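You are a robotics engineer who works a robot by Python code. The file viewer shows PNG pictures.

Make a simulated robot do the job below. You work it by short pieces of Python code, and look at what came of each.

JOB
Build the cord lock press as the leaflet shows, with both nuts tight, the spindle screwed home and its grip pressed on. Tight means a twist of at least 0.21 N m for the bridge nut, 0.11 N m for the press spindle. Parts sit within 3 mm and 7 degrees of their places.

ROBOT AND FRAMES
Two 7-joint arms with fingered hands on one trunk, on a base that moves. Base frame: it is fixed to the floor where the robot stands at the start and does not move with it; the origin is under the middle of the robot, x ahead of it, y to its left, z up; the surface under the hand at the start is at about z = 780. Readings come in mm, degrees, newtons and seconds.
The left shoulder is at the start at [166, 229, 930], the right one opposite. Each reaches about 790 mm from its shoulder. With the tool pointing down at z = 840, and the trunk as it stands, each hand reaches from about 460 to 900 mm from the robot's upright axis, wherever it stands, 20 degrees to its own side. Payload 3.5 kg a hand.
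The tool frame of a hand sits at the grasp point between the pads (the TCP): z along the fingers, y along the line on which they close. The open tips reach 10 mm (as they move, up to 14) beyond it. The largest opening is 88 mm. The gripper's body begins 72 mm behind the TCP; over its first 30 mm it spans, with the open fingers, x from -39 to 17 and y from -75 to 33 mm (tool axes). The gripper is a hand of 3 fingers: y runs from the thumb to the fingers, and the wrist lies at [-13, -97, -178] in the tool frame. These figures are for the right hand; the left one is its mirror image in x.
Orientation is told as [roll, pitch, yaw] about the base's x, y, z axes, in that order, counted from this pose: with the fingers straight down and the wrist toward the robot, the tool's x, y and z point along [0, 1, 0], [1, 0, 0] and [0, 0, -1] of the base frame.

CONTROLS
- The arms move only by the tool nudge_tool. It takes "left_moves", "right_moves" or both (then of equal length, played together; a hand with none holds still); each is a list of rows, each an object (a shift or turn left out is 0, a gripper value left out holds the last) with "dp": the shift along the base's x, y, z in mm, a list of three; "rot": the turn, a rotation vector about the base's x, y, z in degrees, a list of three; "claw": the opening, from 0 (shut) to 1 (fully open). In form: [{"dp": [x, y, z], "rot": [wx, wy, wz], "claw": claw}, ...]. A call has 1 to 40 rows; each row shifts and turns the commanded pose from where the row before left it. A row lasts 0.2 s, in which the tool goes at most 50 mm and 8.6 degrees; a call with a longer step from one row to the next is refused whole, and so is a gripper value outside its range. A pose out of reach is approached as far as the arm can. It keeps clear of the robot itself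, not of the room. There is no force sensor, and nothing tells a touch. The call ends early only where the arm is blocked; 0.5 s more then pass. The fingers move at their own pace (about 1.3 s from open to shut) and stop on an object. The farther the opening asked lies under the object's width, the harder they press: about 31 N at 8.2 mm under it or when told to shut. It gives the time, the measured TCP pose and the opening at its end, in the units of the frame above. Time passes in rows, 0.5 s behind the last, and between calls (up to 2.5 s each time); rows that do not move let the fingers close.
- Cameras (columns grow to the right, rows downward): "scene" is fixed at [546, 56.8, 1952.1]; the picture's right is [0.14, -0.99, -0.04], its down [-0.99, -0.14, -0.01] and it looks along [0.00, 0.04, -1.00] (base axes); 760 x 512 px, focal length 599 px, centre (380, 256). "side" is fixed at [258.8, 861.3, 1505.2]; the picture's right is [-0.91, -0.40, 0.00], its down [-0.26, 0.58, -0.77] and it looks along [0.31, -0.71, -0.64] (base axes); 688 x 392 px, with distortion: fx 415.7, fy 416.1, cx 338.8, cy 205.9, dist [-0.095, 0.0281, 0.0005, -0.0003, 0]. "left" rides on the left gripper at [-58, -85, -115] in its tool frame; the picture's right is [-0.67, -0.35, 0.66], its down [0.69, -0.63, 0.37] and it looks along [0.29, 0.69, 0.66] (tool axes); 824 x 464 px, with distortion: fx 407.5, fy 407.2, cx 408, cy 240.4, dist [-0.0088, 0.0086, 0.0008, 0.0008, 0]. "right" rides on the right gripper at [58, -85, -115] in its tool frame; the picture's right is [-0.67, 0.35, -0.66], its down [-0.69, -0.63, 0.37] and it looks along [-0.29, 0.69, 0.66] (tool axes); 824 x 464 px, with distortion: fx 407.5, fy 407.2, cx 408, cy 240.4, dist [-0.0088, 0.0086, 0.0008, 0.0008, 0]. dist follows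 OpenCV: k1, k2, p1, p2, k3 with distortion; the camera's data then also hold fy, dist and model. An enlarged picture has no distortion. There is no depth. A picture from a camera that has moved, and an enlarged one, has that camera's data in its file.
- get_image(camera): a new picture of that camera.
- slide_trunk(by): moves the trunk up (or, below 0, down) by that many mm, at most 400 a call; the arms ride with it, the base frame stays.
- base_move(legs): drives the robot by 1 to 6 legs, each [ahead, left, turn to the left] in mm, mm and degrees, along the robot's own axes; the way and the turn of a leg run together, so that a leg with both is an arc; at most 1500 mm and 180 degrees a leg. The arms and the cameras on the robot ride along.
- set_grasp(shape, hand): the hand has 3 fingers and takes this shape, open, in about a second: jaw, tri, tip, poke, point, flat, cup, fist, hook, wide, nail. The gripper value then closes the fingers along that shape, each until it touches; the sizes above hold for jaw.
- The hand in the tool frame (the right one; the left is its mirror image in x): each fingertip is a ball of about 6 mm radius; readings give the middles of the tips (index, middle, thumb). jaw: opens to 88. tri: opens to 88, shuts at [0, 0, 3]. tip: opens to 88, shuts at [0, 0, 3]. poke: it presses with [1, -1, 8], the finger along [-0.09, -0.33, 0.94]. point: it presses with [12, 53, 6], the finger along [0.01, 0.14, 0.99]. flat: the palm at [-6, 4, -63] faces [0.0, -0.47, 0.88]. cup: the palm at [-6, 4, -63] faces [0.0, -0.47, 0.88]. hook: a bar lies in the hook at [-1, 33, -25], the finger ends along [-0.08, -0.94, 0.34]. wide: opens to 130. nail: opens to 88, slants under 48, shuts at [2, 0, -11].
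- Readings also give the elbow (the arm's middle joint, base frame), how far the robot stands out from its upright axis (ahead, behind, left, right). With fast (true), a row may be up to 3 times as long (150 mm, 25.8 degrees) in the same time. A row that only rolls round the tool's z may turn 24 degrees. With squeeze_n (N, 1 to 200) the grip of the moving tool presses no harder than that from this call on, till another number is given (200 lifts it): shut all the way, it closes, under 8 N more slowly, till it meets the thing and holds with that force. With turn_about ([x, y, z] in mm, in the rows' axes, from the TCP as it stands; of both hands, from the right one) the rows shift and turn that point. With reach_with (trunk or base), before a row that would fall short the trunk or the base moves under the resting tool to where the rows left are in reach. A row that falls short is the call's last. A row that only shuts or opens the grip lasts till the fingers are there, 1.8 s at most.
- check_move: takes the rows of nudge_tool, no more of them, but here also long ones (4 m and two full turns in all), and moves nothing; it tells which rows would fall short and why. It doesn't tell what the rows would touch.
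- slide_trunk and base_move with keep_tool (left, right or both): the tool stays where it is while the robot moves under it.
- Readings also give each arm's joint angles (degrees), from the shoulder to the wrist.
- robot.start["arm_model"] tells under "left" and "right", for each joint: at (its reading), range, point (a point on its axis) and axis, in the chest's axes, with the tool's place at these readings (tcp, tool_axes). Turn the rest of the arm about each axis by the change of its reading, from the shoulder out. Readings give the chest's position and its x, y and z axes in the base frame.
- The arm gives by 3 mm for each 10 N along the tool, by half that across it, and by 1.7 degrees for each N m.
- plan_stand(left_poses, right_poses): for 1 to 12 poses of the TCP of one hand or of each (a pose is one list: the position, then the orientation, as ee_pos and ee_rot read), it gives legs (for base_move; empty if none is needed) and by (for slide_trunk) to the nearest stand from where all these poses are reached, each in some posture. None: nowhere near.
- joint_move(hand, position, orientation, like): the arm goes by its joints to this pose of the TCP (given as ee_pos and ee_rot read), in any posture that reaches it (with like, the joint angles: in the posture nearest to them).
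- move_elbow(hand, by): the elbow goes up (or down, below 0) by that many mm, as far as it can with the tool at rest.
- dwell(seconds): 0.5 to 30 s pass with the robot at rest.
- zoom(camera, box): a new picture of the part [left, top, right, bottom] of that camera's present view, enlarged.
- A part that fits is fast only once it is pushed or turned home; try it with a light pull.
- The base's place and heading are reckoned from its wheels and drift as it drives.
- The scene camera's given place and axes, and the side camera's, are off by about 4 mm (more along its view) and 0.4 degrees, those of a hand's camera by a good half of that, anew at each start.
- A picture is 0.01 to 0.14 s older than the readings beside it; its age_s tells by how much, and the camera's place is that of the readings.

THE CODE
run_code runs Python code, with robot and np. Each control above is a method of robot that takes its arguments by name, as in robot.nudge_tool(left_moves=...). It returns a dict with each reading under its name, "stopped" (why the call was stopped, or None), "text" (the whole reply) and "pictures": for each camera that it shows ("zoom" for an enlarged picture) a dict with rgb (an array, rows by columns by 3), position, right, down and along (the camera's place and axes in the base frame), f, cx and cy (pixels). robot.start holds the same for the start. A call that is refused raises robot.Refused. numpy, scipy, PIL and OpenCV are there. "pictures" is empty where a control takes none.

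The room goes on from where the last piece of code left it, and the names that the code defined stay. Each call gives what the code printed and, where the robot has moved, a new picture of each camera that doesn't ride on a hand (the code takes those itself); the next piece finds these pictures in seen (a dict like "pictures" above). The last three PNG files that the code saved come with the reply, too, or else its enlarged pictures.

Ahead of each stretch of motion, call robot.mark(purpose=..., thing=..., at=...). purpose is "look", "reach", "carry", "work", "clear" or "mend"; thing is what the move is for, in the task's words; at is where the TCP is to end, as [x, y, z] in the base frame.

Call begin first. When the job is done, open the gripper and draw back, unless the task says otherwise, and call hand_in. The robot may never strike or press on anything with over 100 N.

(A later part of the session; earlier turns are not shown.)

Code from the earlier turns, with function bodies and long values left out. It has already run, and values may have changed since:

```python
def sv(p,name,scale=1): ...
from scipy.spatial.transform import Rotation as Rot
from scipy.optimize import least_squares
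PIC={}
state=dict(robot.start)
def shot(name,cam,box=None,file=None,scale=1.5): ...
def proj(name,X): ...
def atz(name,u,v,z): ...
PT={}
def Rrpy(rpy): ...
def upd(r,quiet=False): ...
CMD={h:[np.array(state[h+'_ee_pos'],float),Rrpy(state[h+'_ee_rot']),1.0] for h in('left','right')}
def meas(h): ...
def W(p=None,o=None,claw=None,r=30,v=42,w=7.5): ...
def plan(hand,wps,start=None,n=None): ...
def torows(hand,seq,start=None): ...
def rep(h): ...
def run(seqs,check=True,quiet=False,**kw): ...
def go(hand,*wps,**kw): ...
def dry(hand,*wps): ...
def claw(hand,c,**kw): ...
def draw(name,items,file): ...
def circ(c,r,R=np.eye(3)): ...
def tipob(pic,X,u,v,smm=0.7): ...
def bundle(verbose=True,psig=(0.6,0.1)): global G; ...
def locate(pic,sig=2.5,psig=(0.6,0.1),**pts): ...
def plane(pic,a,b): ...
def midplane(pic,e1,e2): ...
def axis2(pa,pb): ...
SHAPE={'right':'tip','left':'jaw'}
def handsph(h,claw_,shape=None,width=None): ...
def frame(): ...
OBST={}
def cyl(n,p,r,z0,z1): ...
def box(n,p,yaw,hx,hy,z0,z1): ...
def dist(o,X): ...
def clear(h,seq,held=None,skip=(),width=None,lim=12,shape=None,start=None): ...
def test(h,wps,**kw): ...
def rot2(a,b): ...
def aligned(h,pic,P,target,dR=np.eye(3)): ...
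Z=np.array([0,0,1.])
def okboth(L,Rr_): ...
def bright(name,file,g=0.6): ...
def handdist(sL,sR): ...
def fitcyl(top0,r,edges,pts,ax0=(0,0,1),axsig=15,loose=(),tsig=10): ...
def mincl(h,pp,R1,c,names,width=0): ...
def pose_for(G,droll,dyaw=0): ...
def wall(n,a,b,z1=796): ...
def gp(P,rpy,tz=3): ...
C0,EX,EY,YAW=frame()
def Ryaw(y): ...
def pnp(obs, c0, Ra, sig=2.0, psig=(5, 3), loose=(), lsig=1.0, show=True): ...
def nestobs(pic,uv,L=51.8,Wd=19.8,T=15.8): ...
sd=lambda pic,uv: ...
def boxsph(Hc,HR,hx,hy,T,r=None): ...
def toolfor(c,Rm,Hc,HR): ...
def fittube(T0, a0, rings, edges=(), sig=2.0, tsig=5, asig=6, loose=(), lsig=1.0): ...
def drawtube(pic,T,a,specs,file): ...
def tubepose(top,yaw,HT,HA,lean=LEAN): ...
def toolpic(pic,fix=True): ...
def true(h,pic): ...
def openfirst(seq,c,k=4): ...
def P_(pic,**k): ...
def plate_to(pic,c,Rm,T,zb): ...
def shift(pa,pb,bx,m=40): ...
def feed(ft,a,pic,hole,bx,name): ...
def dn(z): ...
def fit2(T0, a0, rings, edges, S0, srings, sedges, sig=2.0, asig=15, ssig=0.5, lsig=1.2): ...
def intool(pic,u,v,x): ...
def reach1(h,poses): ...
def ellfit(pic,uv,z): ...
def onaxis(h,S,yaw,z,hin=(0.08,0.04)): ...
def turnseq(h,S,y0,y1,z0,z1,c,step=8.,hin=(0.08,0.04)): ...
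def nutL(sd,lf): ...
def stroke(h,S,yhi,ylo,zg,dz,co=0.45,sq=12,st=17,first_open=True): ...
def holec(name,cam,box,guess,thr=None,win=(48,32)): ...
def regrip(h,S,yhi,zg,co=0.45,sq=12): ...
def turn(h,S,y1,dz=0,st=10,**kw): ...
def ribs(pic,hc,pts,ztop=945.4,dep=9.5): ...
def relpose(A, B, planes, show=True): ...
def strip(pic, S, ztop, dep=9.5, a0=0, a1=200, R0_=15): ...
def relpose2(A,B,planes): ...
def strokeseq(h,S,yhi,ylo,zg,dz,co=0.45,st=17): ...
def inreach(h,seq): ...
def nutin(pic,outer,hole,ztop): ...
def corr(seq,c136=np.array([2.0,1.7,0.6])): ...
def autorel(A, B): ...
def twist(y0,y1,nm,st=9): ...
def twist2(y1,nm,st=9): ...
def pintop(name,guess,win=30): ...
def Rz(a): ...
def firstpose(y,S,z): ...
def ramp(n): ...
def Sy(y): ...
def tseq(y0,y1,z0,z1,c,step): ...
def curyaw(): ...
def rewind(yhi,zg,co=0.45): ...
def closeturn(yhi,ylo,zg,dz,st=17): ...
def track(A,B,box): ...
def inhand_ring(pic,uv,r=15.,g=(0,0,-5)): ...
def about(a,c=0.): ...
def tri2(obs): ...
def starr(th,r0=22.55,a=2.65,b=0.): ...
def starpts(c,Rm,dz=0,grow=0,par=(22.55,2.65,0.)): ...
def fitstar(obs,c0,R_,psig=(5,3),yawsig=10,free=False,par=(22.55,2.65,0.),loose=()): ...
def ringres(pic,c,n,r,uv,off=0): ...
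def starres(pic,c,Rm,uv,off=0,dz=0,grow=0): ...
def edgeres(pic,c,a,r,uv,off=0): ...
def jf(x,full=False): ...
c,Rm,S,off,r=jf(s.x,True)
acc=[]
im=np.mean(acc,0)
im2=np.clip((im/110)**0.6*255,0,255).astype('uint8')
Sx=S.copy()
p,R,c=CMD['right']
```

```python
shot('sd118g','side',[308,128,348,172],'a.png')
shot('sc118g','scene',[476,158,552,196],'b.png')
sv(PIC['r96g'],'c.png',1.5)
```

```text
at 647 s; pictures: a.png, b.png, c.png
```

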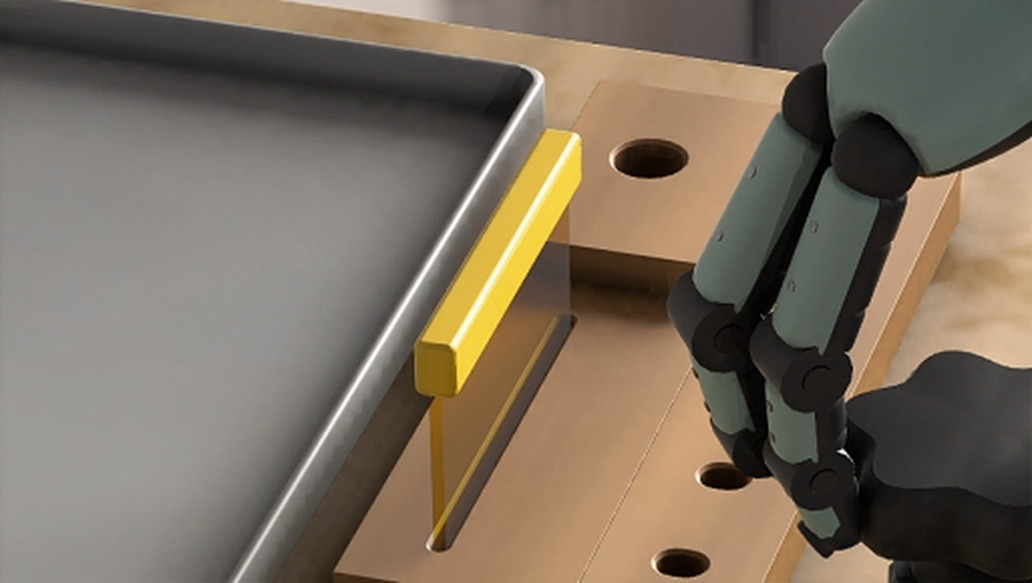

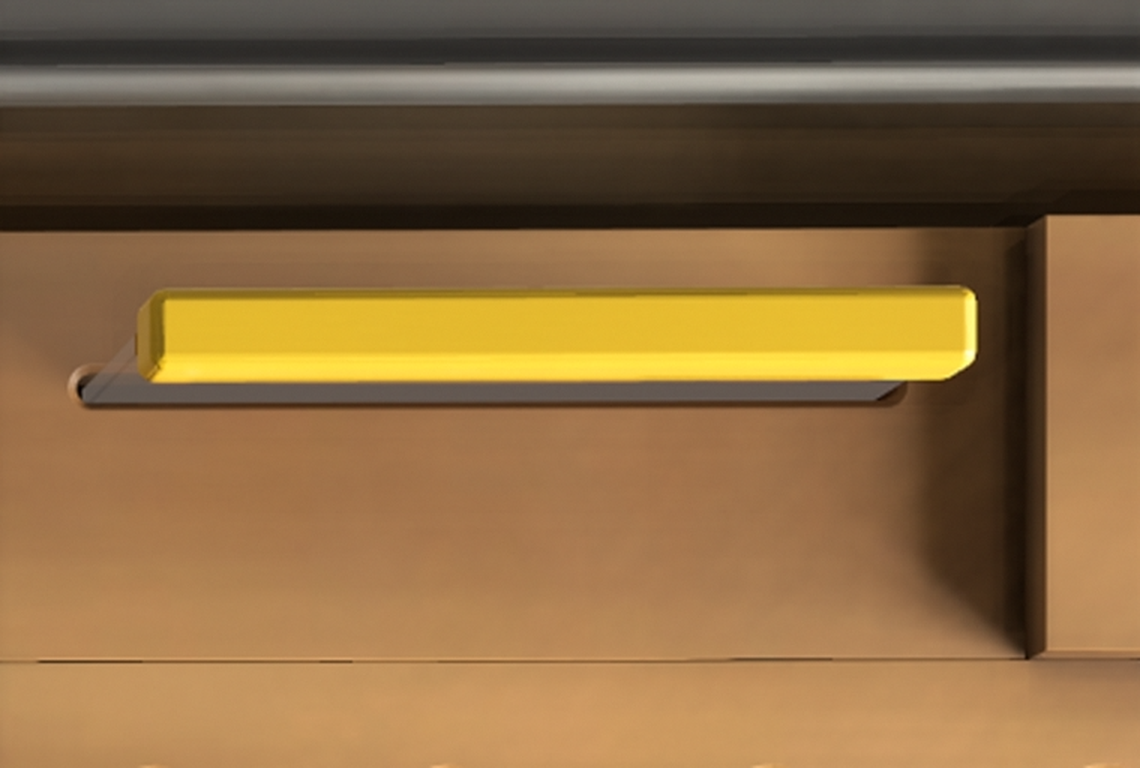

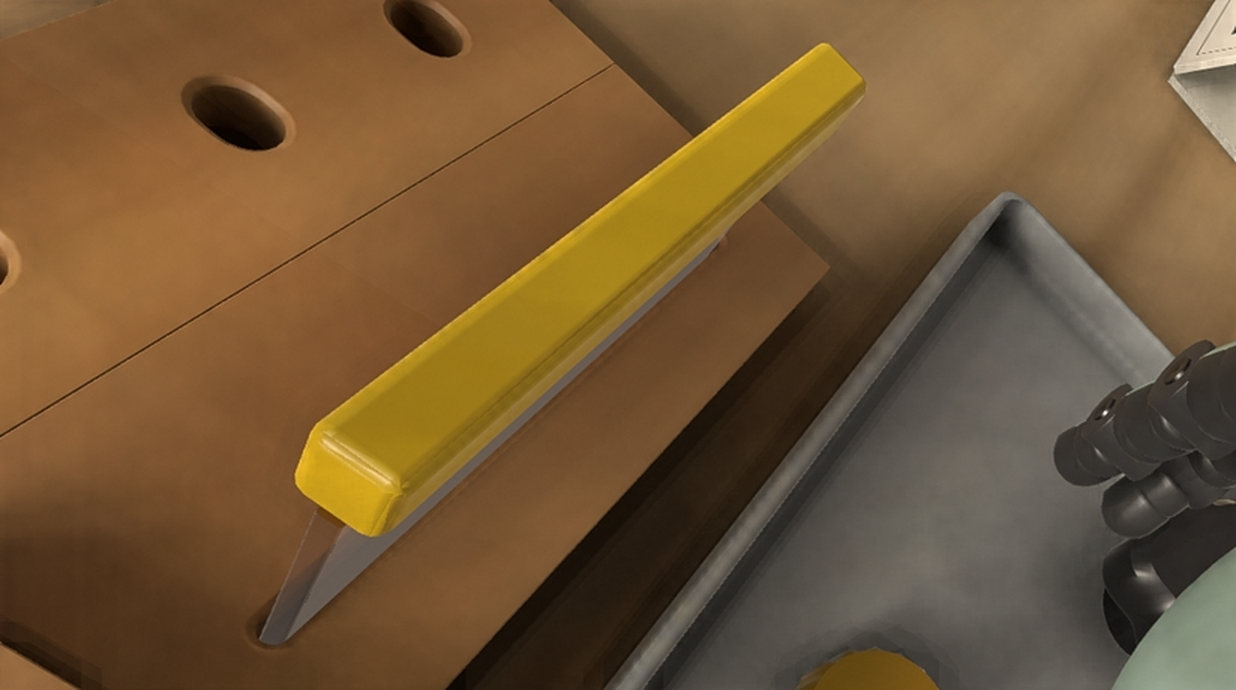

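```python
def gf(x,full=False):
    c=np.array([731.7,-120,847.5])+x[:3];Rm=Rot.from_rotvec(np.radians(x[3:6])).as_matrix()@Rz(8);hw,hl,hh=5+x[6],50+x[7],14+x[8]
    obs=[('sd118g',(hw,hl,0),(413,342)),('sd118g',(-hw,hl,0),(458,346)),('sd118g',(-hw,hl,-hh),(458,399)),('sd118g',(hw,hl,-hh),(414,395)),
     ('sd118g',(hw,-hl,0),(544,127)),('sd118g',(-hw,-hl,0),(583,132)),('sd118g',(-hw,-hl,-hh),(583,180)),
     ('sc118g',(hw,hl,0),(154,288)),('sc118g',(hw,-hl,0),(979,284)),('sc118g',(-hw,hl,-hh),(135,384)),('sc118g',(-hw,-hl,0),(979,362)),('sc118g',(-hw,hl,0),(154,366))]
    r=np.concatenate([(proj(n,c+Rm@np.array(m))[0]-uv)/2 for n,m,uv in obs])
    if full:return c,Rm,(hw,hl,hh),r
    return np.r_[r,x[3:6]/3]
s=least_squares(gf,np.zeros(9));cG,RG,dG,r=gf(s.x,True);print(cG.round(2),Rot.from_matrix(RG).as_euler('xyz',degrees=True).round(2),np.round(dG,2),r.round(1))
print('holder slot',atz('sc118g',68,386,794.6),atz('sc118g',908,386,794.6),atz('sc118g',90,365,794.6),atz('sc118g',90,408,794.6))
print({k:np.round(v,1) for k,v in PT.items() if 'sl' in k.lower()})
shot('sd118s','side',[350,205,398,250],'a.png');shot('sc118s','scene',[340,275,410,305],'b.png');shot('r118s','right',[60,280,260,464],'c.png')
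print({k:OBST[k] for k in('silverP','redP','bridge','nest','base','holder','block','guard','spL')})
```

```text
[ 730.61 -120.01  848.09] [0.53 0.73 8.13] [ 4.84 49.98 13.58] [ 0.4 -0.3 -1.4  0.6 -0.4  0.2  1.  -0.8 -0.4 -0.4 -0.3 -0.3  0.3  1.  -0.6 -0.2 -0.  -0.3  1.  -0.1  0.2  0.5 -0.4  0.5]
holder slot [723.35567336 -67.10173509 794.6       ] [ 737.75961928 -172.58255791  794.6       ] [726.3967461  -69.49874364 794.6       ] [720.94508006 -70.26746647 794.6       ]
{'SL': array([482.8, 480.2, 805.3]), 'sL': array([516.6, 180.7, 943.3])}
{'silverP': ('b', array([526.35899832, 111.36172673]), np.float64(0.13948523918715328), 22, 88, 861, 875.5), 'redP': ('b', array([526.35899832, 111.36172673]), np.float64(0.13948523918715328), 22, 88, 887, 895), 'bridge': ('b', array([526.35899832, 111.36172673]), np.float64(0.13948523918715328), 22, 88, 909.4, 925.4), 'nest': ('b', array([526.35899832, 111.36172673]), np.float64(0.13948523918715328), 20, 53, 799, 815), 'base': ('b', array([521.81145981, 110.78063239]), np.float64(0.1386574082288678), 55, 100, 779, 798.6), 'holder': ('b', array([ 709, -164]), np.float64(0.1386574082288678), 47.5, 107.5, 779, 794.6), 'block': ('b', array([ 744, -233]), np.float64(0.13788101090755203), 25, 33, 794, 806), 'guard': ('b', array([ 731.7, -120.2]), np.float64(0.1386574082288678), 5.5, 50, 795, 847.5), 'spL': ('c', array([516.62820481, 180.67087862]), 13.2, 799, 858.5)}
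at 647 s; pictures: a.png, b.png, c.png
```

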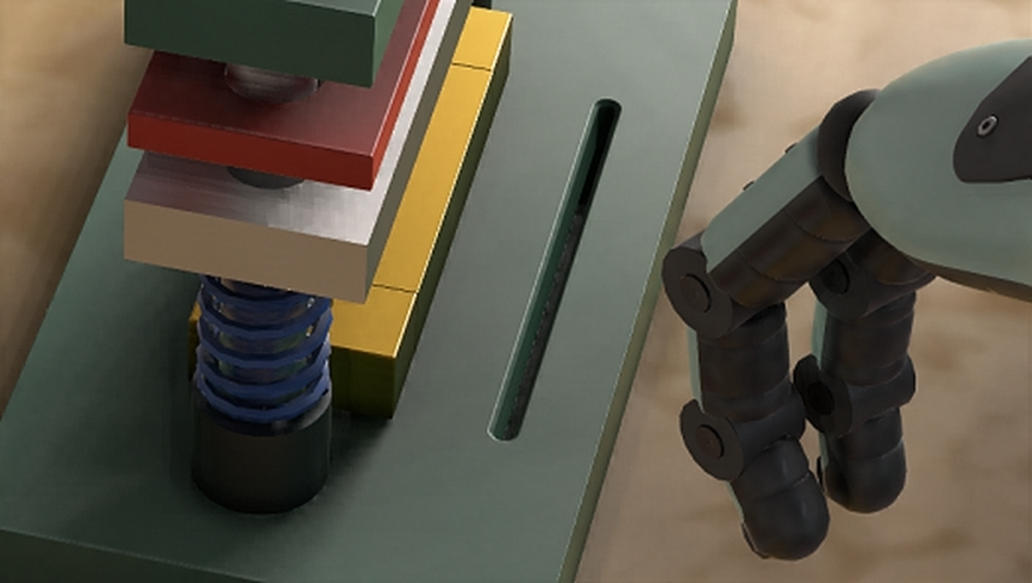

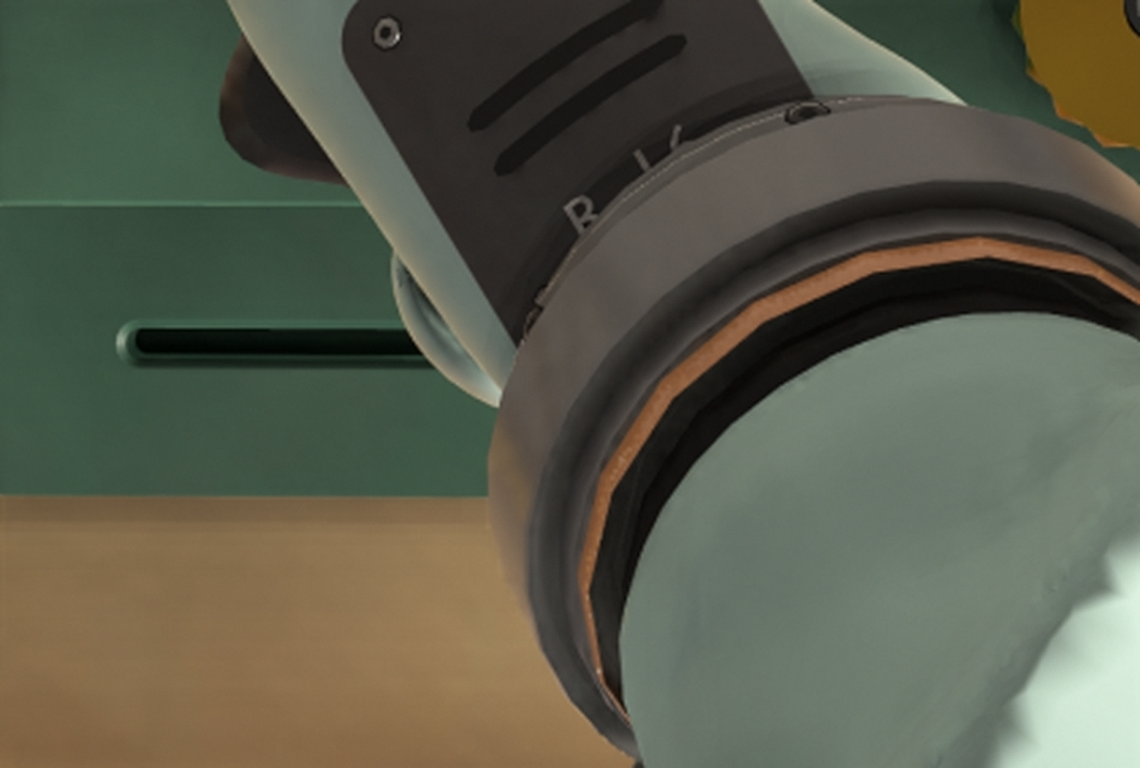

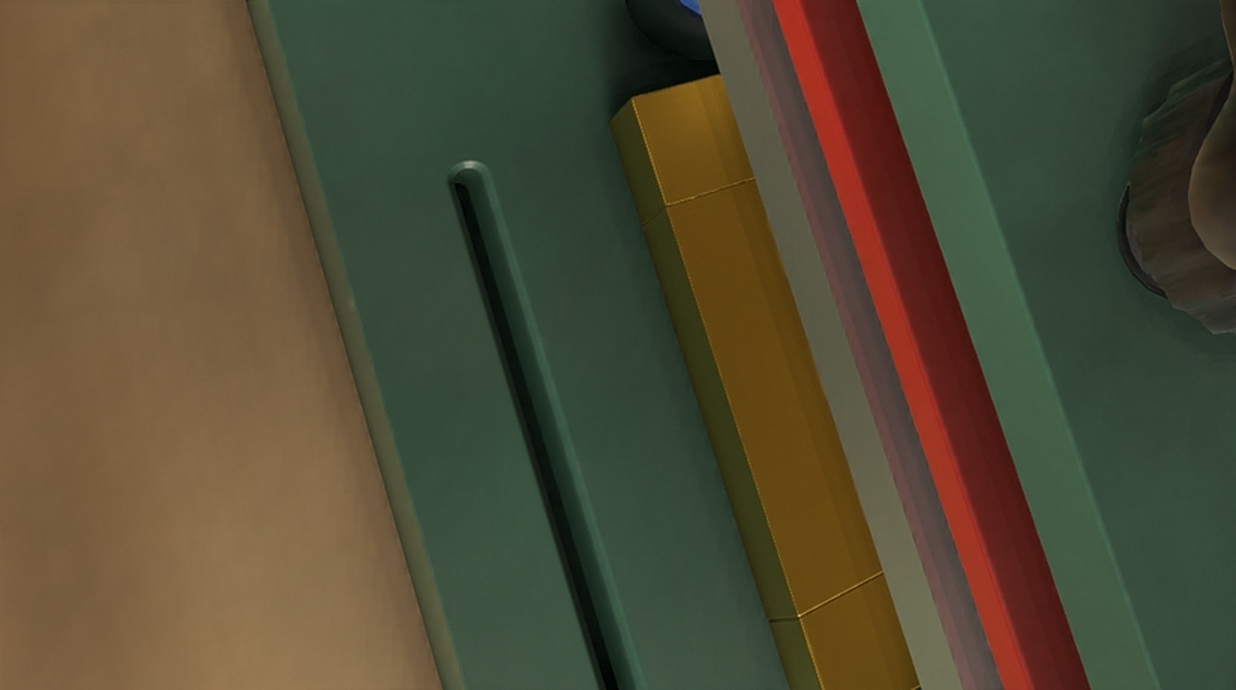

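```python
a=atz('sd118s',609,99,799);b=atz('sd118s',503,441,799);e=atz('sc118s',116,344,799);print(a,b,e,atz('r118s',467,160,799),np.linalg.norm(a-b),np.linalg.norm(atz('sc118s',200,320,799)-atz('sc118s',200,368,799)))
for q in(a,b,e,atz('r118s',467,160,799)): print(((q-C0)@EX).round(2),((q-C0)@EY).round(2))
SLOT=C0-42*EX
def Rlean(yaw,p,ydir=1):
    ex=Rz(yaw)@[1,0,0];ey=Rz(yaw)@[0,1,0];z=np.sin(np.radians(p))*ex-np.cos(np.radians(p))*Z;y=ydir*ey;return np.c_[np.cross(y,z),y,z]
for pch in (20,30,40,50):
    Rl=Rlean(8,pch)
    print('right',pch,'holder',reach1('right',[(np.r_[cG[:2],841],Rl),(np.r_[cG[:2],880],Rl)]),'| slot',reach1('right',[(np.r_[SLOT[:2],875],Rl),(np.r_[SLOT[:2],845],Rl)]))
for pch in (30,40):
    Rl=Rlean(8,pch,-1)
    print('left',pch,'holder',reach1('left',[(np.r_[cG[:2],841],Rl),(np.r_[cG[:2],880],Rl)]),'| slot',reach1('left',[(np.r_[SLOT[:2],875],Rl),(np.r_[SLOT[:2],845],Rl)]))
```

```text
[492.03798445  54.22578764 799.        ] [477.07832727 156.51042187 799.        ] [477.32808952 156.81181511 799.        ] [478.09851001 156.46540608 799.        ] 103.3728094992808 5.6740279719400535
-41.93 -51.81
-42.52 51.56
-42.24 51.83
-41.52 51.38
right 20 holder ok | slot ok
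right 30 holder ok | slot ok
right 40 holder ok | slot row 1, 2 the arm would meet the short by 89.0 mm
right 50 holder ok | slot row 1, 2 the arm would meet the short by 92.0 mm
left 30 holder row 1, 2 the arm would meet the short by 275.0 mm | slot ok
left 40 holder row 1, 2 the arm would meet the short by 272.0 mm | slot ok
at 647 s; pictures: scene, side
```

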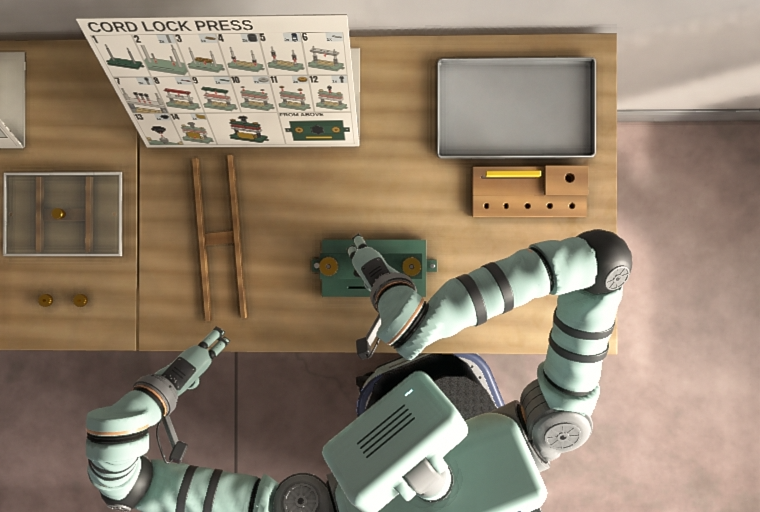

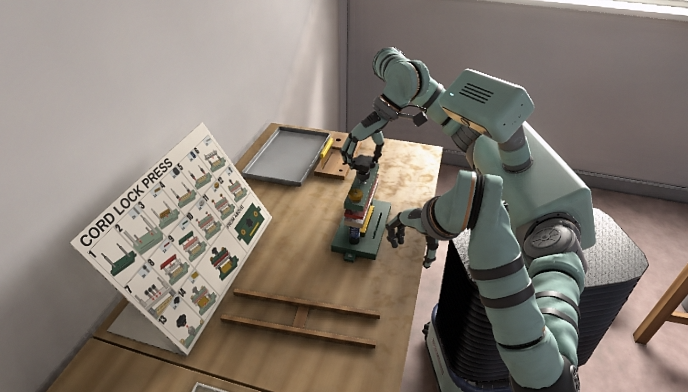

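```python
cyl('grip',(526.8,110.8),28,971.5,986.3);OBST.pop('pin',None)
SLOT=C0-42.1*EX
def PC(ex,ey,z): q=C0+ex*EX+ey*EY;q=q.copy();q[2]=z;return q
def chk(h,poses):
    p,R=meas(h);rows=[]
    for q,R2 in poses:
        rows.append({'dp':(np.array(q)-p).tolist(),'rot':np.degrees(Rot.from_matrix(R2@R.T).as_rotvec()).tolist()});p=np.array(q,float);R=R2
    return robot.check_move(**{h+'_moves':rows})['text'].split('\n')[0][:260]
p,R,c=CMD['right']
for pch in (24,27,30,33):
    Rl=Rlean(8,pch)
    pre=[(p+[0,0,25],R),(np.array([712,-122,895.]),Rl),(np.r_[cG[:2],841],Rl),(np.r_[cG[:2],885],Rl)]
    for nm,way in [('front',[PC(-55,-165,890),PC(-55,-80,890),PC(-55,0,885)]),('front2',[PC(-48,-165,890),PC(-48,-80,890),PC(-48,0,885)]),('over',[PC(60,-120,1010),PC(-50,-40,1015),PC(-52,0,960),PC(-48,0,880)])]:
        print(pch,nm,chk('right',pre+[(w,Rl) for w in way]+[(PC(-42,0,865),Rl),(PC(-42,0,843),Rl),(PC(-60,0,880),Rl)]))
```

```text
24 front right hand would fall short: row 5, 7, 8, 9, 10 (row 5: joint 4 at its end (1 is at the shoulder); short by 9.0 mm and 0.0 degrees; another posture of the arm reaches the last pose; with reach_with the robot looks for a place from which the rows are in reach)
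24 front2 right hand would fall short: row 7, 8, 9, 10 (row 7: joint 2 at its end (1 is at the shoulder); short by 23.0 mm and 0.0 degrees; another posture of the arm reaches the last pose; with reach_with the robot looks for a place from which the rows are in reach)
24 over right hand would fall short: row 7, 8, 9, 10, 11 (row 7: the arm would meet the robot's body; short by 11.0 mm and 0.0 degrees; another posture of the arm reaches the last pose; with reach_with the robot looks for a place from which the rows are in reach)
27 front right hand would fall short: row 5, 6, 7, 8, 9, 10 (row 5: joint 2, 4 at its end (1 is at the shoulder); short by 49.0 mm and 0.0 degrees; another posture of the arm reaches the last pose; with reach_with the robot looks for a place from which the rows are in 
27 front2 right hand would fall short: row 5, 7, 8, 9, 10 (row 5: joint 4 at its end (1 is at the shoulder); short by 18.0 mm and 0.0 degrees; another posture of the arm reaches the last pose; with reach_with the robot looks for a place from which the rows are in reach)
27 over right hand would fall short: row 7, 8, 9, 10, 11 (row 7: the arm would meet the robot's body; short by 27.0 mm and 0.0 degrees; another posture of the arm reaches the last pose; with reach_with the robot looks for a place from which the rows are in reach)
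30 front right hand would fall short: row 5, 6, 7, 8, 9, 10 (row 5: joint 2, 4 at its end (1 is at the shoulder); short by 62.0 mm and 0.0 degrees; another posture of the arm reaches the last pose; with reach_with the robot looks for a place from which the rows are in 
30 front2 right hand would fall short: row 5, 7, 8, 9, 10 (row 5: joint 4 at its end (1 is at the shoulder); short by 31.0 mm and 0.0 degrees; another posture of the arm reaches the last pose; with reach_with the robot looks for a place from which the rows are in reach)
30 over right hand would fall short: row 7, 8, 9, 10, 11 (row 7: the arm would meet the robot's body; short by 42.0 mm and 0.0 degrees; another posture of the arm reaches the last pose; with reach_with the robot looks for a place from which the rows are in reach)
33 front right hand would fall short: row 5, 6, 7, 8, 9, 10 (row 5: joint 4 at its end (1 is at the shoulder); short by 56.0 mm and 0.0 degrees; another posture of the arm reaches the last pose; with reach_with the robot looks for a place from which the rows are in rea
33 front2 right hand would fall short: row 5, 6, 7, 8, 9, 10 (row 5: joint 4 at its end (1 is at the shoulder); short by 44.0 mm and 0.0 degrees; another posture of the arm reaches the last pose; with reach_with the robot looks for a place from which the rows are in rea
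33 over right hand would fall short: row 7, 8, 9, 10, 11 (row 7: the arm would meet the robot's body; short by 58.0 mm and 0.0 degrees; another posture of the arm reaches the last pose; with reach_with the robot looks for a place from which the rows are in reach)
at 647 s; pictures: scene, side
```

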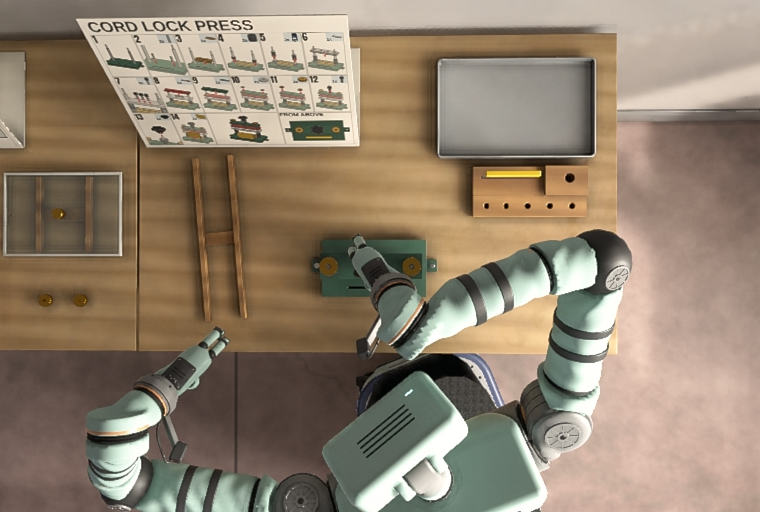

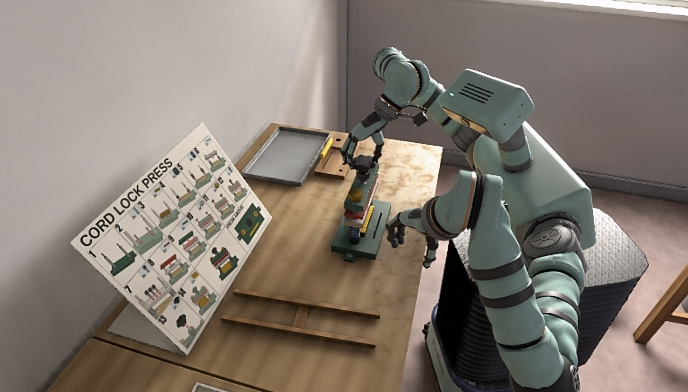

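```python
p,R,c=CMD['right']
hd=np.array([np.cos(np.radians(30.2)),np.sin(np.radians(30.2)),0]);lf=np.array([-hd[1],hd[0],0])
for pch in (30,36):
  Rl=Rlean(8,pch)
  for back,left in [(60,0),(90,0),(120,0),(150,0),(90,50),(120,50)]:
    d=-back*hd+left*lf
    way=[(np.array([712,-122,895.]),Rl),(np.r_[cG[:2],841],Rl),(np.r_[cG[:2],885],Rl)]+[(w,Rl) for w in [PC(-52,-175,890),PC(-52,-80,890),PC(-52,0,885),PC(-42,0,865),PC(-42,0,843),PC(-62,0,880)]]
    print(pch,back,left,chk('right',[(p+[0,0,25],R)]+[(q-d,Rq) for q,Rq in way])[:150])
shot('sd119','side',[450,150,688,392],'a.png');print(atz('sd119',*((np.array([640,340])-[450-0,150])*0+[640,480]),0))
shot('sd119f','side');print(atz('sd119f',641*1.5,338*1.5,0),atz('sd119f',687*1.5,325*1.5,0))
```

```text
30 60 0 every row is in reach
30 90 0 every row is in reach
30 120 0 every row is in reach
30 150 0 every row is in reach
30 90 50 every row is in reach
30 120 50 every row is in reach
36 60 0 right hand would fall short: row 5 (row 5: joint 4 at its end (1 is at the shoulder); short by 23.0 mm and 0.0 degrees; another posture of the arm rea
36 90 0 every row is in reach
36 120 0 every row is in reach
36 150 0 every row is in reach
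36 90 50 every row is in reach
36 120 50 every row is in reach
[-182.57080289 -299.61827995    0.        ]
[-540.14321756 -528.26722017    0.        ] [-746.90013288 -683.37564904    0.        ]
at 647 s; pictures: scene, side, a.png
```

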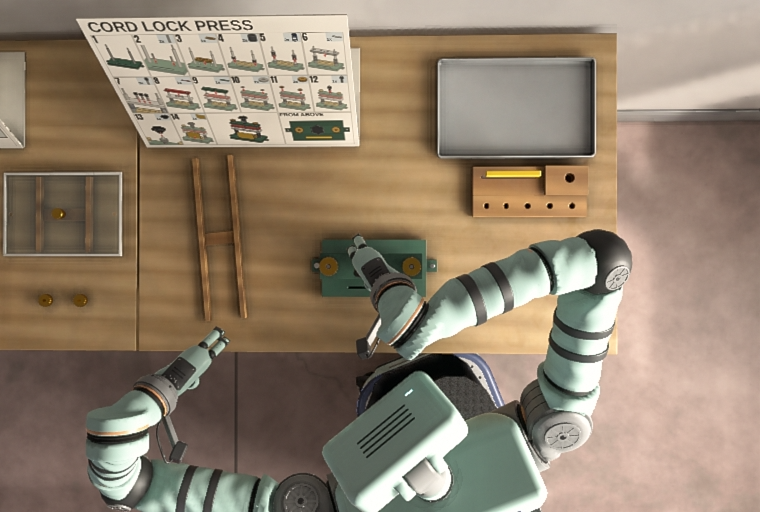

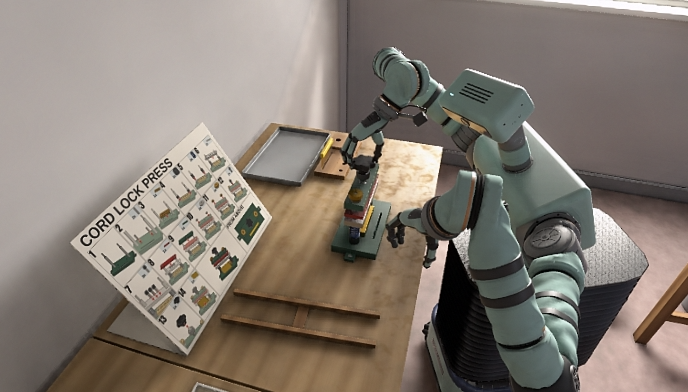

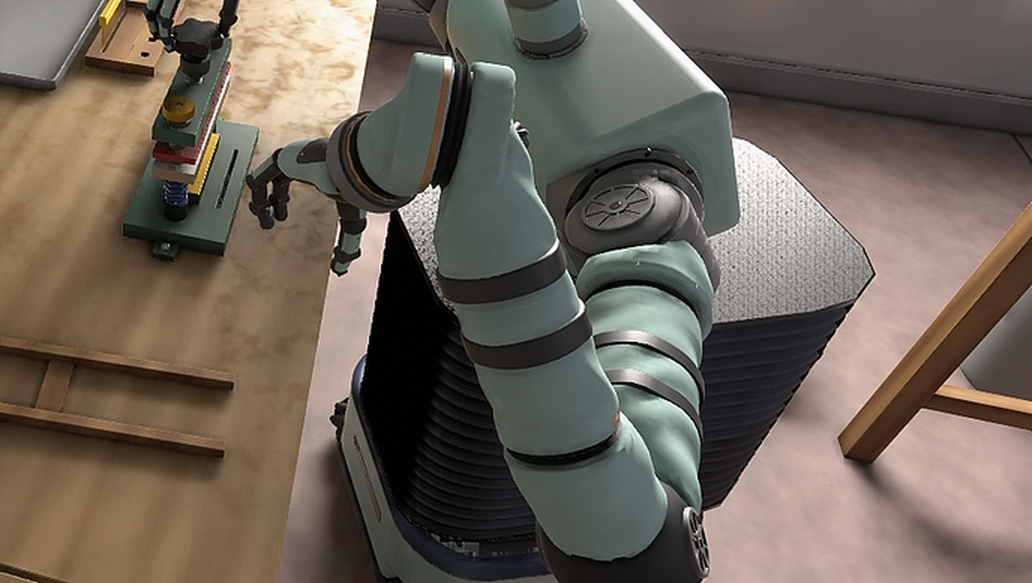

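```python
p,R,c=CMD['right']
robot.mark(purpose='clear',thing='grip',at=[527,110,1012])
seq=[(p+[0,0,-2.2],R,0.),(p+[0,0,-2.2],R,0.72)]+plan('right',[W(p+[0,0,30],None,0.9,v=15)],start=(p+[0,0,-2.2],R,0.72))
clear('right',seq[2:],start=seq[1],lim=20)
run({'right':seq},squeeze_n=31)
shot('sd120','side',[338,136,394,192],'a.png');print(track('sd114','sd120',(430,190,570,330)), track('sd114','sd120',(420,410,550,500)))
pr0,pl0=meas('right')[0].copy(),meas('left')[0].copy();b0=np.array(state['robot x, y, heading'])
robot.mark(purpose='reach',thing='guard',at=[731,-120,841])
r=upd(robot.base_move(legs=[[-100,0,0]]));print(r['text'])
```

```text
rows 4 near: {'grip': (0.4, 'thumb', 0)}
right t 649.8 pos [ 527.9  109.8 1011.3] rot [-0.3, 0.2, 40.3] err [-2.6 -2.7 -3.5] [-0.4 -0.  -0.4] w 77.7 tips [[7.6, 46.5, 4.1], [-7.2, 45.0, 3.4], [0.2, -45.5, 2.0]]
(np.float64(0.2), np.float64(-0.1), 0.95) (np.float64(0.0), np.float64(-0.1), 0.97)
t: 651.5
left_ee_pos: [261.1, 295.7, 983.5]
left_ee_rot: [-0.1, -0.4, -27.8]
left_grip_width: 53.3
left_shape: jaw
left_fingertips: [[-5.8, 31.8, 2.9], [9.9, 33.6, 3.3], [-0.2, -33.7, 3.2]]
left_joint angles: [84.7, 81.5, 1.1, 110.1, 160.1, -128.6, 48.7]
left_elbow: [10.6, 420.6, 940.2]
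right_ee_pos: [443.1, 59.9, 1011.5]
right_ee_rot: [-0.3, 0.3, 40.3]
right_grip_width: 77.8
right_shape: tri
right_fingertips: [[7.6, 46.5, 4.1], [-7.2, 45.0, 3.4], [0.2, -45.5, 2.0]]
right_joint angles: [148.2, 58.7, -69.7, 106.3, 132.7, -115.5, 110.5]
right_elbow: [482.4, -266.9, 1108.0]
trunk travel left (down, up): [-31.0, 424.0]
robot x, y, heading: [-24.8, -166.7, 30.4]
stands out: [585.0, 253.0, 567.0, 398.0]
chest position: [71.5, -113.2, 922.3]
chest axes: [[0.7685, 0.4475, -0.4573], [-0.5036, 0.864, -0.001], [0.3947, 0.231, 0.8893]]
at 652 s; pictures: scene, side, a.png
```

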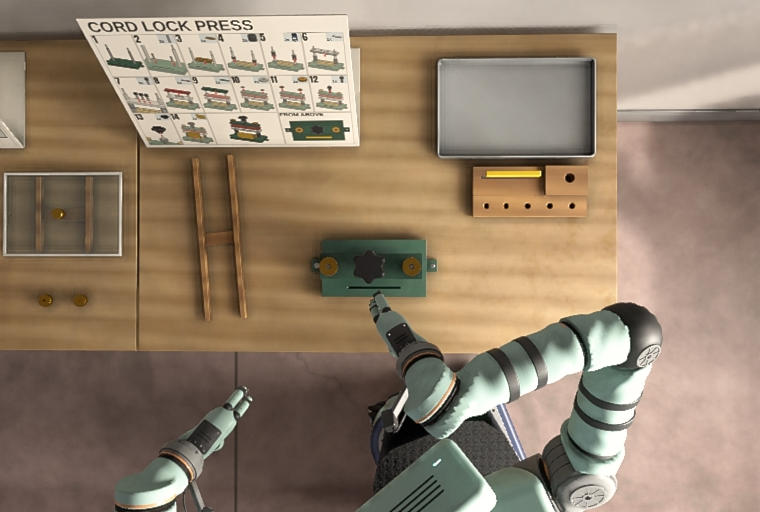

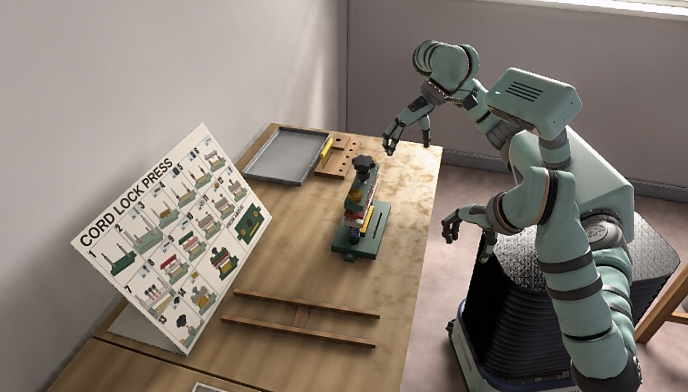

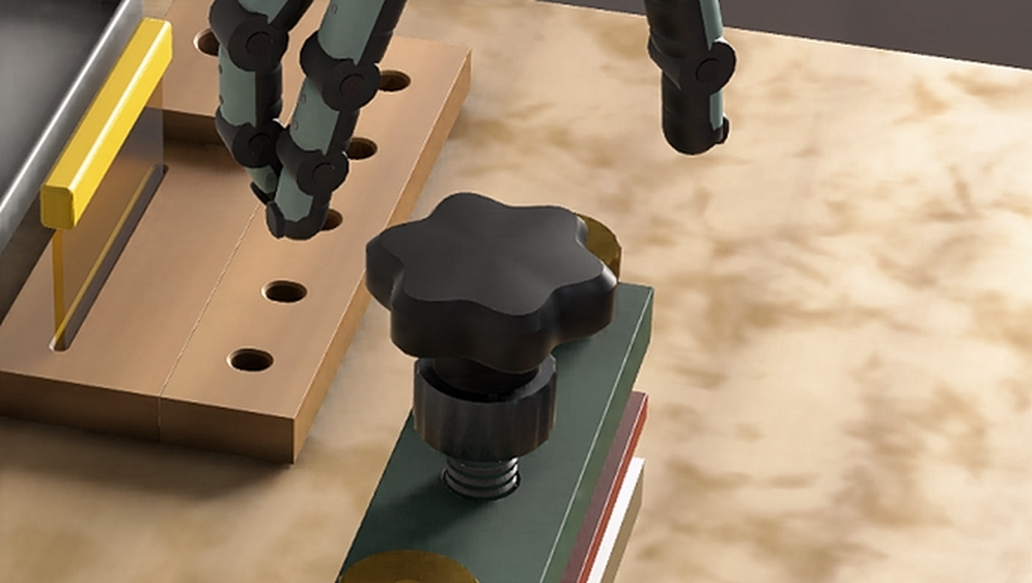

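```python
CMD['right']=[np.array([443.1,60.0,1011.5]),Rz(40.4-40.7)@CMD['right'][1],0.9]
CMD['left']=[np.array([261.1,295.7,983.5]),Rrpy([0,0,-27.8]),0.6]
print(curyaw())
r=upd(robot.set_grasp(shape='wide',hand='right'));SHAPE['right']='wide';CMD['right'][2]=1.0;rep('right')
shot('sd121','side',[360,70,470,170],'a.png');shot('r121f','right',None,'b.png')
```

```text
40.399999999999984
right t 652.4 pos [ 441.4   60.  1012.1] rot [-0.3, 0.2, 40.3] err [-1.7  0.   0.6] [-0.4 -0.  -0.1] w 128.7 tips [[4.9, 69.5, -12.4], [-8.6, 69.9, -10.6], [-0.6, -70.3, -12.0]]
at 652 s; pictures: scene, side, a.png, b.png
```

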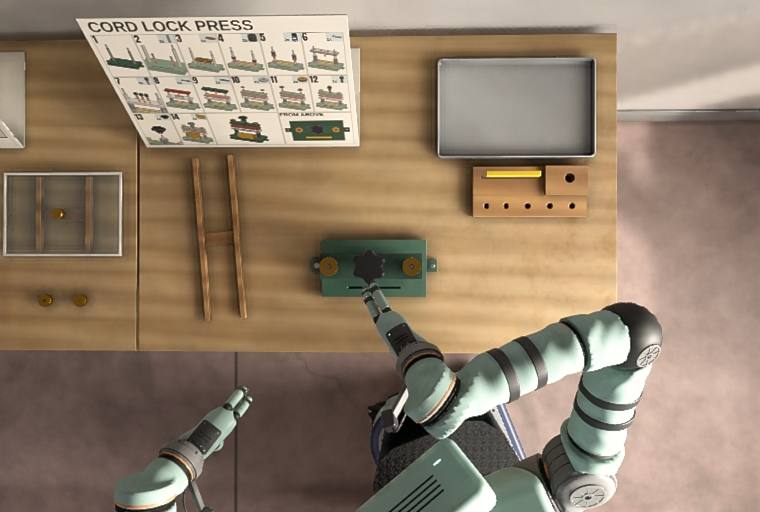

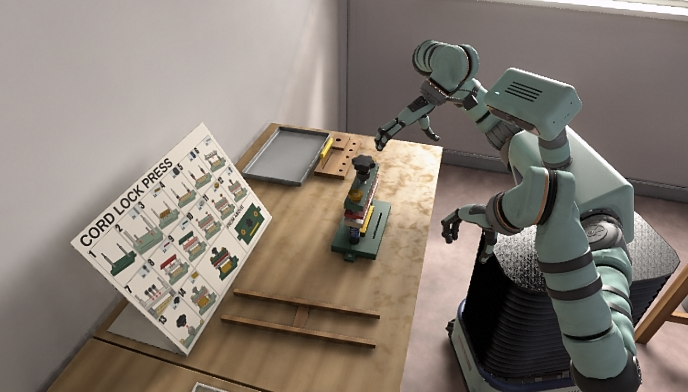

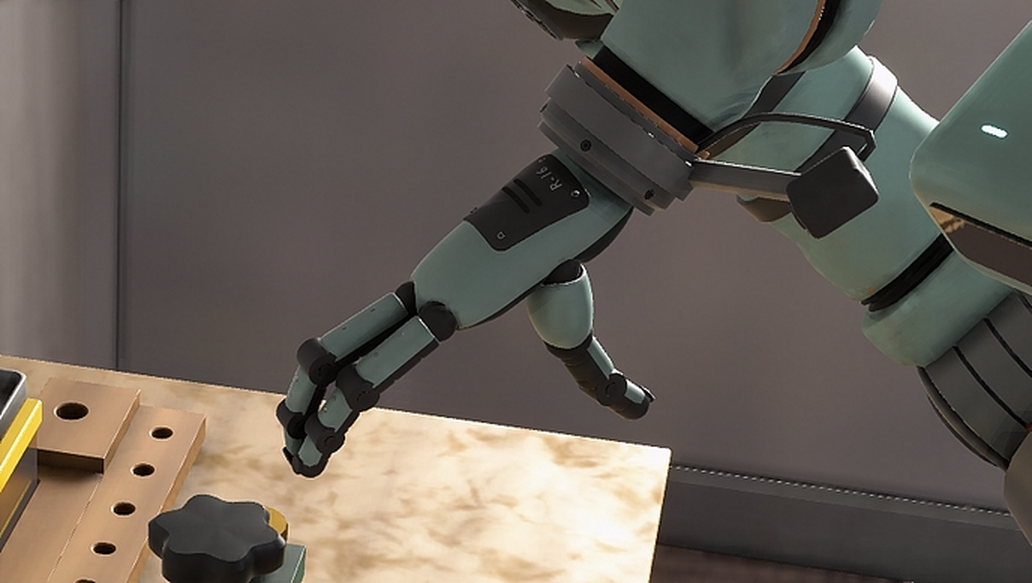

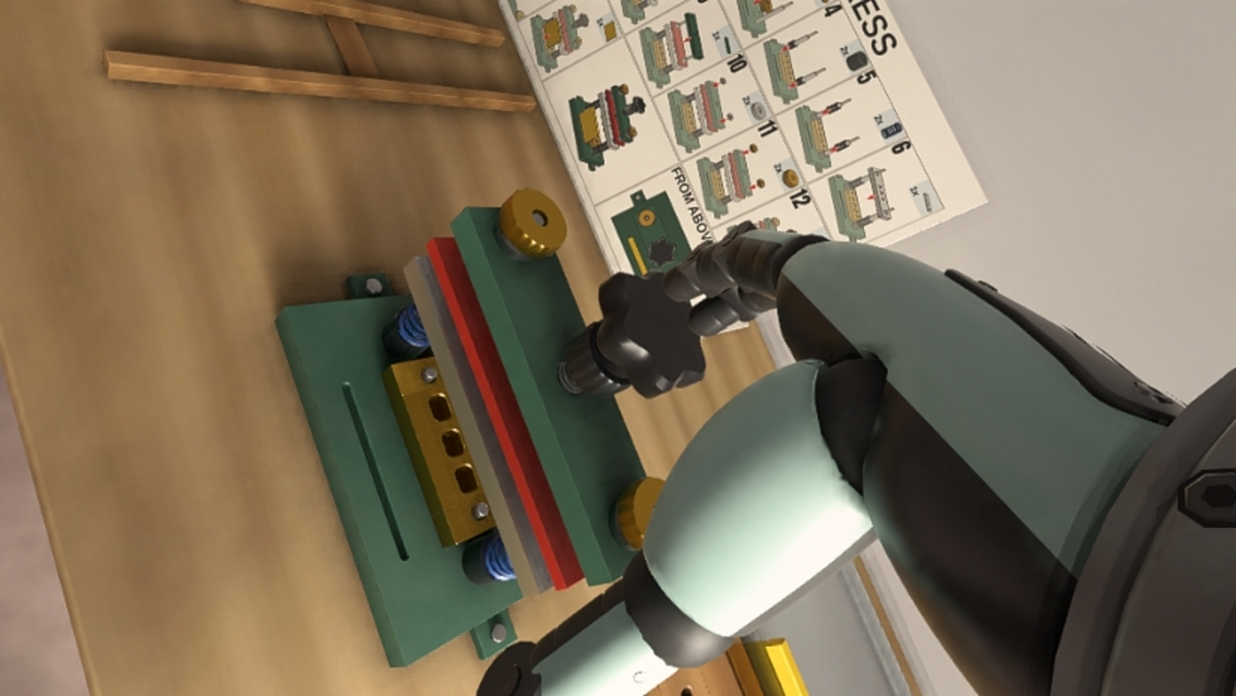

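```python
_hs=handsph
def handsph(h,claw_,shape=None,width=None):
    shape=shape or SHAPE[h]
    if shape!='wide': return _hs(h,claw_,shape,width)
    g=6+max(claw_*130,width or 0)/2;zt=np.interp(g,[44,50,56,71],[3,2,-1,-12])
    def chain(pts,name):
        out=[]
        for (a,ra),(b,rb) in zip(pts[:-1],pts[1:]):
            for s in np.linspace(0,1,4): out.append((np.array(a)*(1-s)+np.array(b)*s,ra*(1-s)+rb*s,name))
        return out
    S=chain([((5,g,zt),6),((5,g+2,zt-13),8),((6,g*.55+22,zt*.5-36),9),((3,20,-72),10)],'index')
    S+=chain([((-9,g,zt),6),((-11,g+3,zt-12),8),((-15,g*.55+26,zt*.5-34),9),((-20,24,-72),10)],'middle')
    S+=chain([((0,-g,zt),6.5),((0,-g*.6-20,zt*.7-16),9),((2,-g*.3-28,-45),12),((3,-38,-72),17)],'thumb')
    for x in(-24,3): S+=chain([((x,14,-82),14),((x*.8-2,-45,-114),15)],'palm')
    S+=chain([((-13,-60,-129),40),((-13,-97,-178),50)],'wrist')
    S+=chain([((64,-93,-124),22),((25,-78,-138),10)],'camera')
    return np.array([s[0] for s in S],float),np.array([s[1] for s in S]),[s[2] for s in S]
LEAN=35;RL=Rlean(8.1,LEAN);BC=np.r_[cG[:2],841.3]
gp=BC-RL@np.array([-1.5,0,-2])
wps=[W([560,-70,975],Rot.from_rotvec(Rot.from_matrix(RL@CMD['right'][1].T).as_rotvec()*0.55).as_matrix()@CMD['right'][1],0.93,r=80),W(gp-28*EX+[0,0,52],RL,0.88,r=25),W(gp-12*EX+[0,0,27],v=20)]
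seq=test('right',wps,lim=30)
print(chk('right',[(wps[0]['p'],wps[0]['R']),(gp+[0,0,30],RL),(gp,RL),(gp+[0,0,45],RL)]+[(w,RL) for w in [PC(-52,-175,890),PC(-52,-80,890),PC(-52,0,885),PC(-42,0,865),PC(-42,0,843),PC(-62,0,880)]]))
for z in (845,858):
    clear('right',[(PC(-42.1,0,z)-RL@np.array([-1.5,0,-2]),RL,cc) for cc in (0.77,0.88)],start=(PC(-42.1,0,z),RL,0.77),lim=30)
```

```text
rows 13 near: {'grip': (22.1, 'index', 2), 'guard': (22.5, 'thumb', 12)}
every row is in reach
every row is in reach
rows 2 near: {'colL': (24.1, 'middle', 0), 'spR': (25.1, 'thumb', 0), 'spL': (18.9, 'middle', 0), 'silverP': (10.0, 'middle', 0), 'redP': (19.1, 'middle', 0), 'bridge': (28.3, 'middle', 0), 'nest': (29.9, 'thumb', 0)}
rows 2 near: {'colL': (24.1, 'middle', 0), 'spR': (25.1, 'thumb', 0), 'spL': (19.1, 'middle', 0), 'silverP': (7.5, 'middle', 0), 'redP': (14.3, 'middle', 0), 'bridge': (22.7, 'middle', 0)}
at 652 s; pictures: scene, side
```

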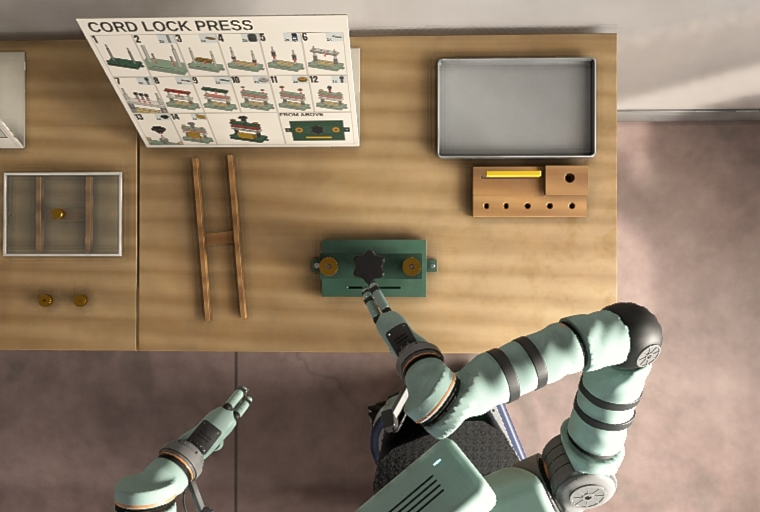

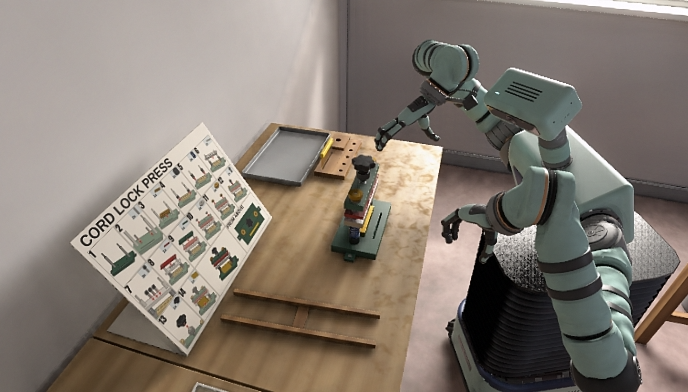

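```python
wps[0]['p']=np.array([545,-80,985.])
seq=test('right',wps,lim=30)
robot.mark(purpose='reach',thing='guard',at=gp.round().tolist())
run({'right':seq},squeeze_n=12)
shot('r122f','right',None,'a.png');shot('sd122','side',[300,110,370,180],'b.png');shot('sc122','scene',[465,150,565,215],'c.png')
```

```text
rows 13 near: {'grip': (26.2, 'index', 2), 'guard': (22.5, 'thumb', 12)}
every row is in reach
right t 655.7 pos [ 716.9 -122.3  865.8] rot [-35.1, 0.2, 97.9] err [-1.7 -0.6 -0. ] [-0.2 -0.1 -0.2] w 113.2 tips [[5.0, 62.3, -5.5], [-8.8, 62.6, -3.8], [-0.4, -63.4, -6.4]]
at 656 s; pictures: scene, side, a.png, b.png, c.png
```

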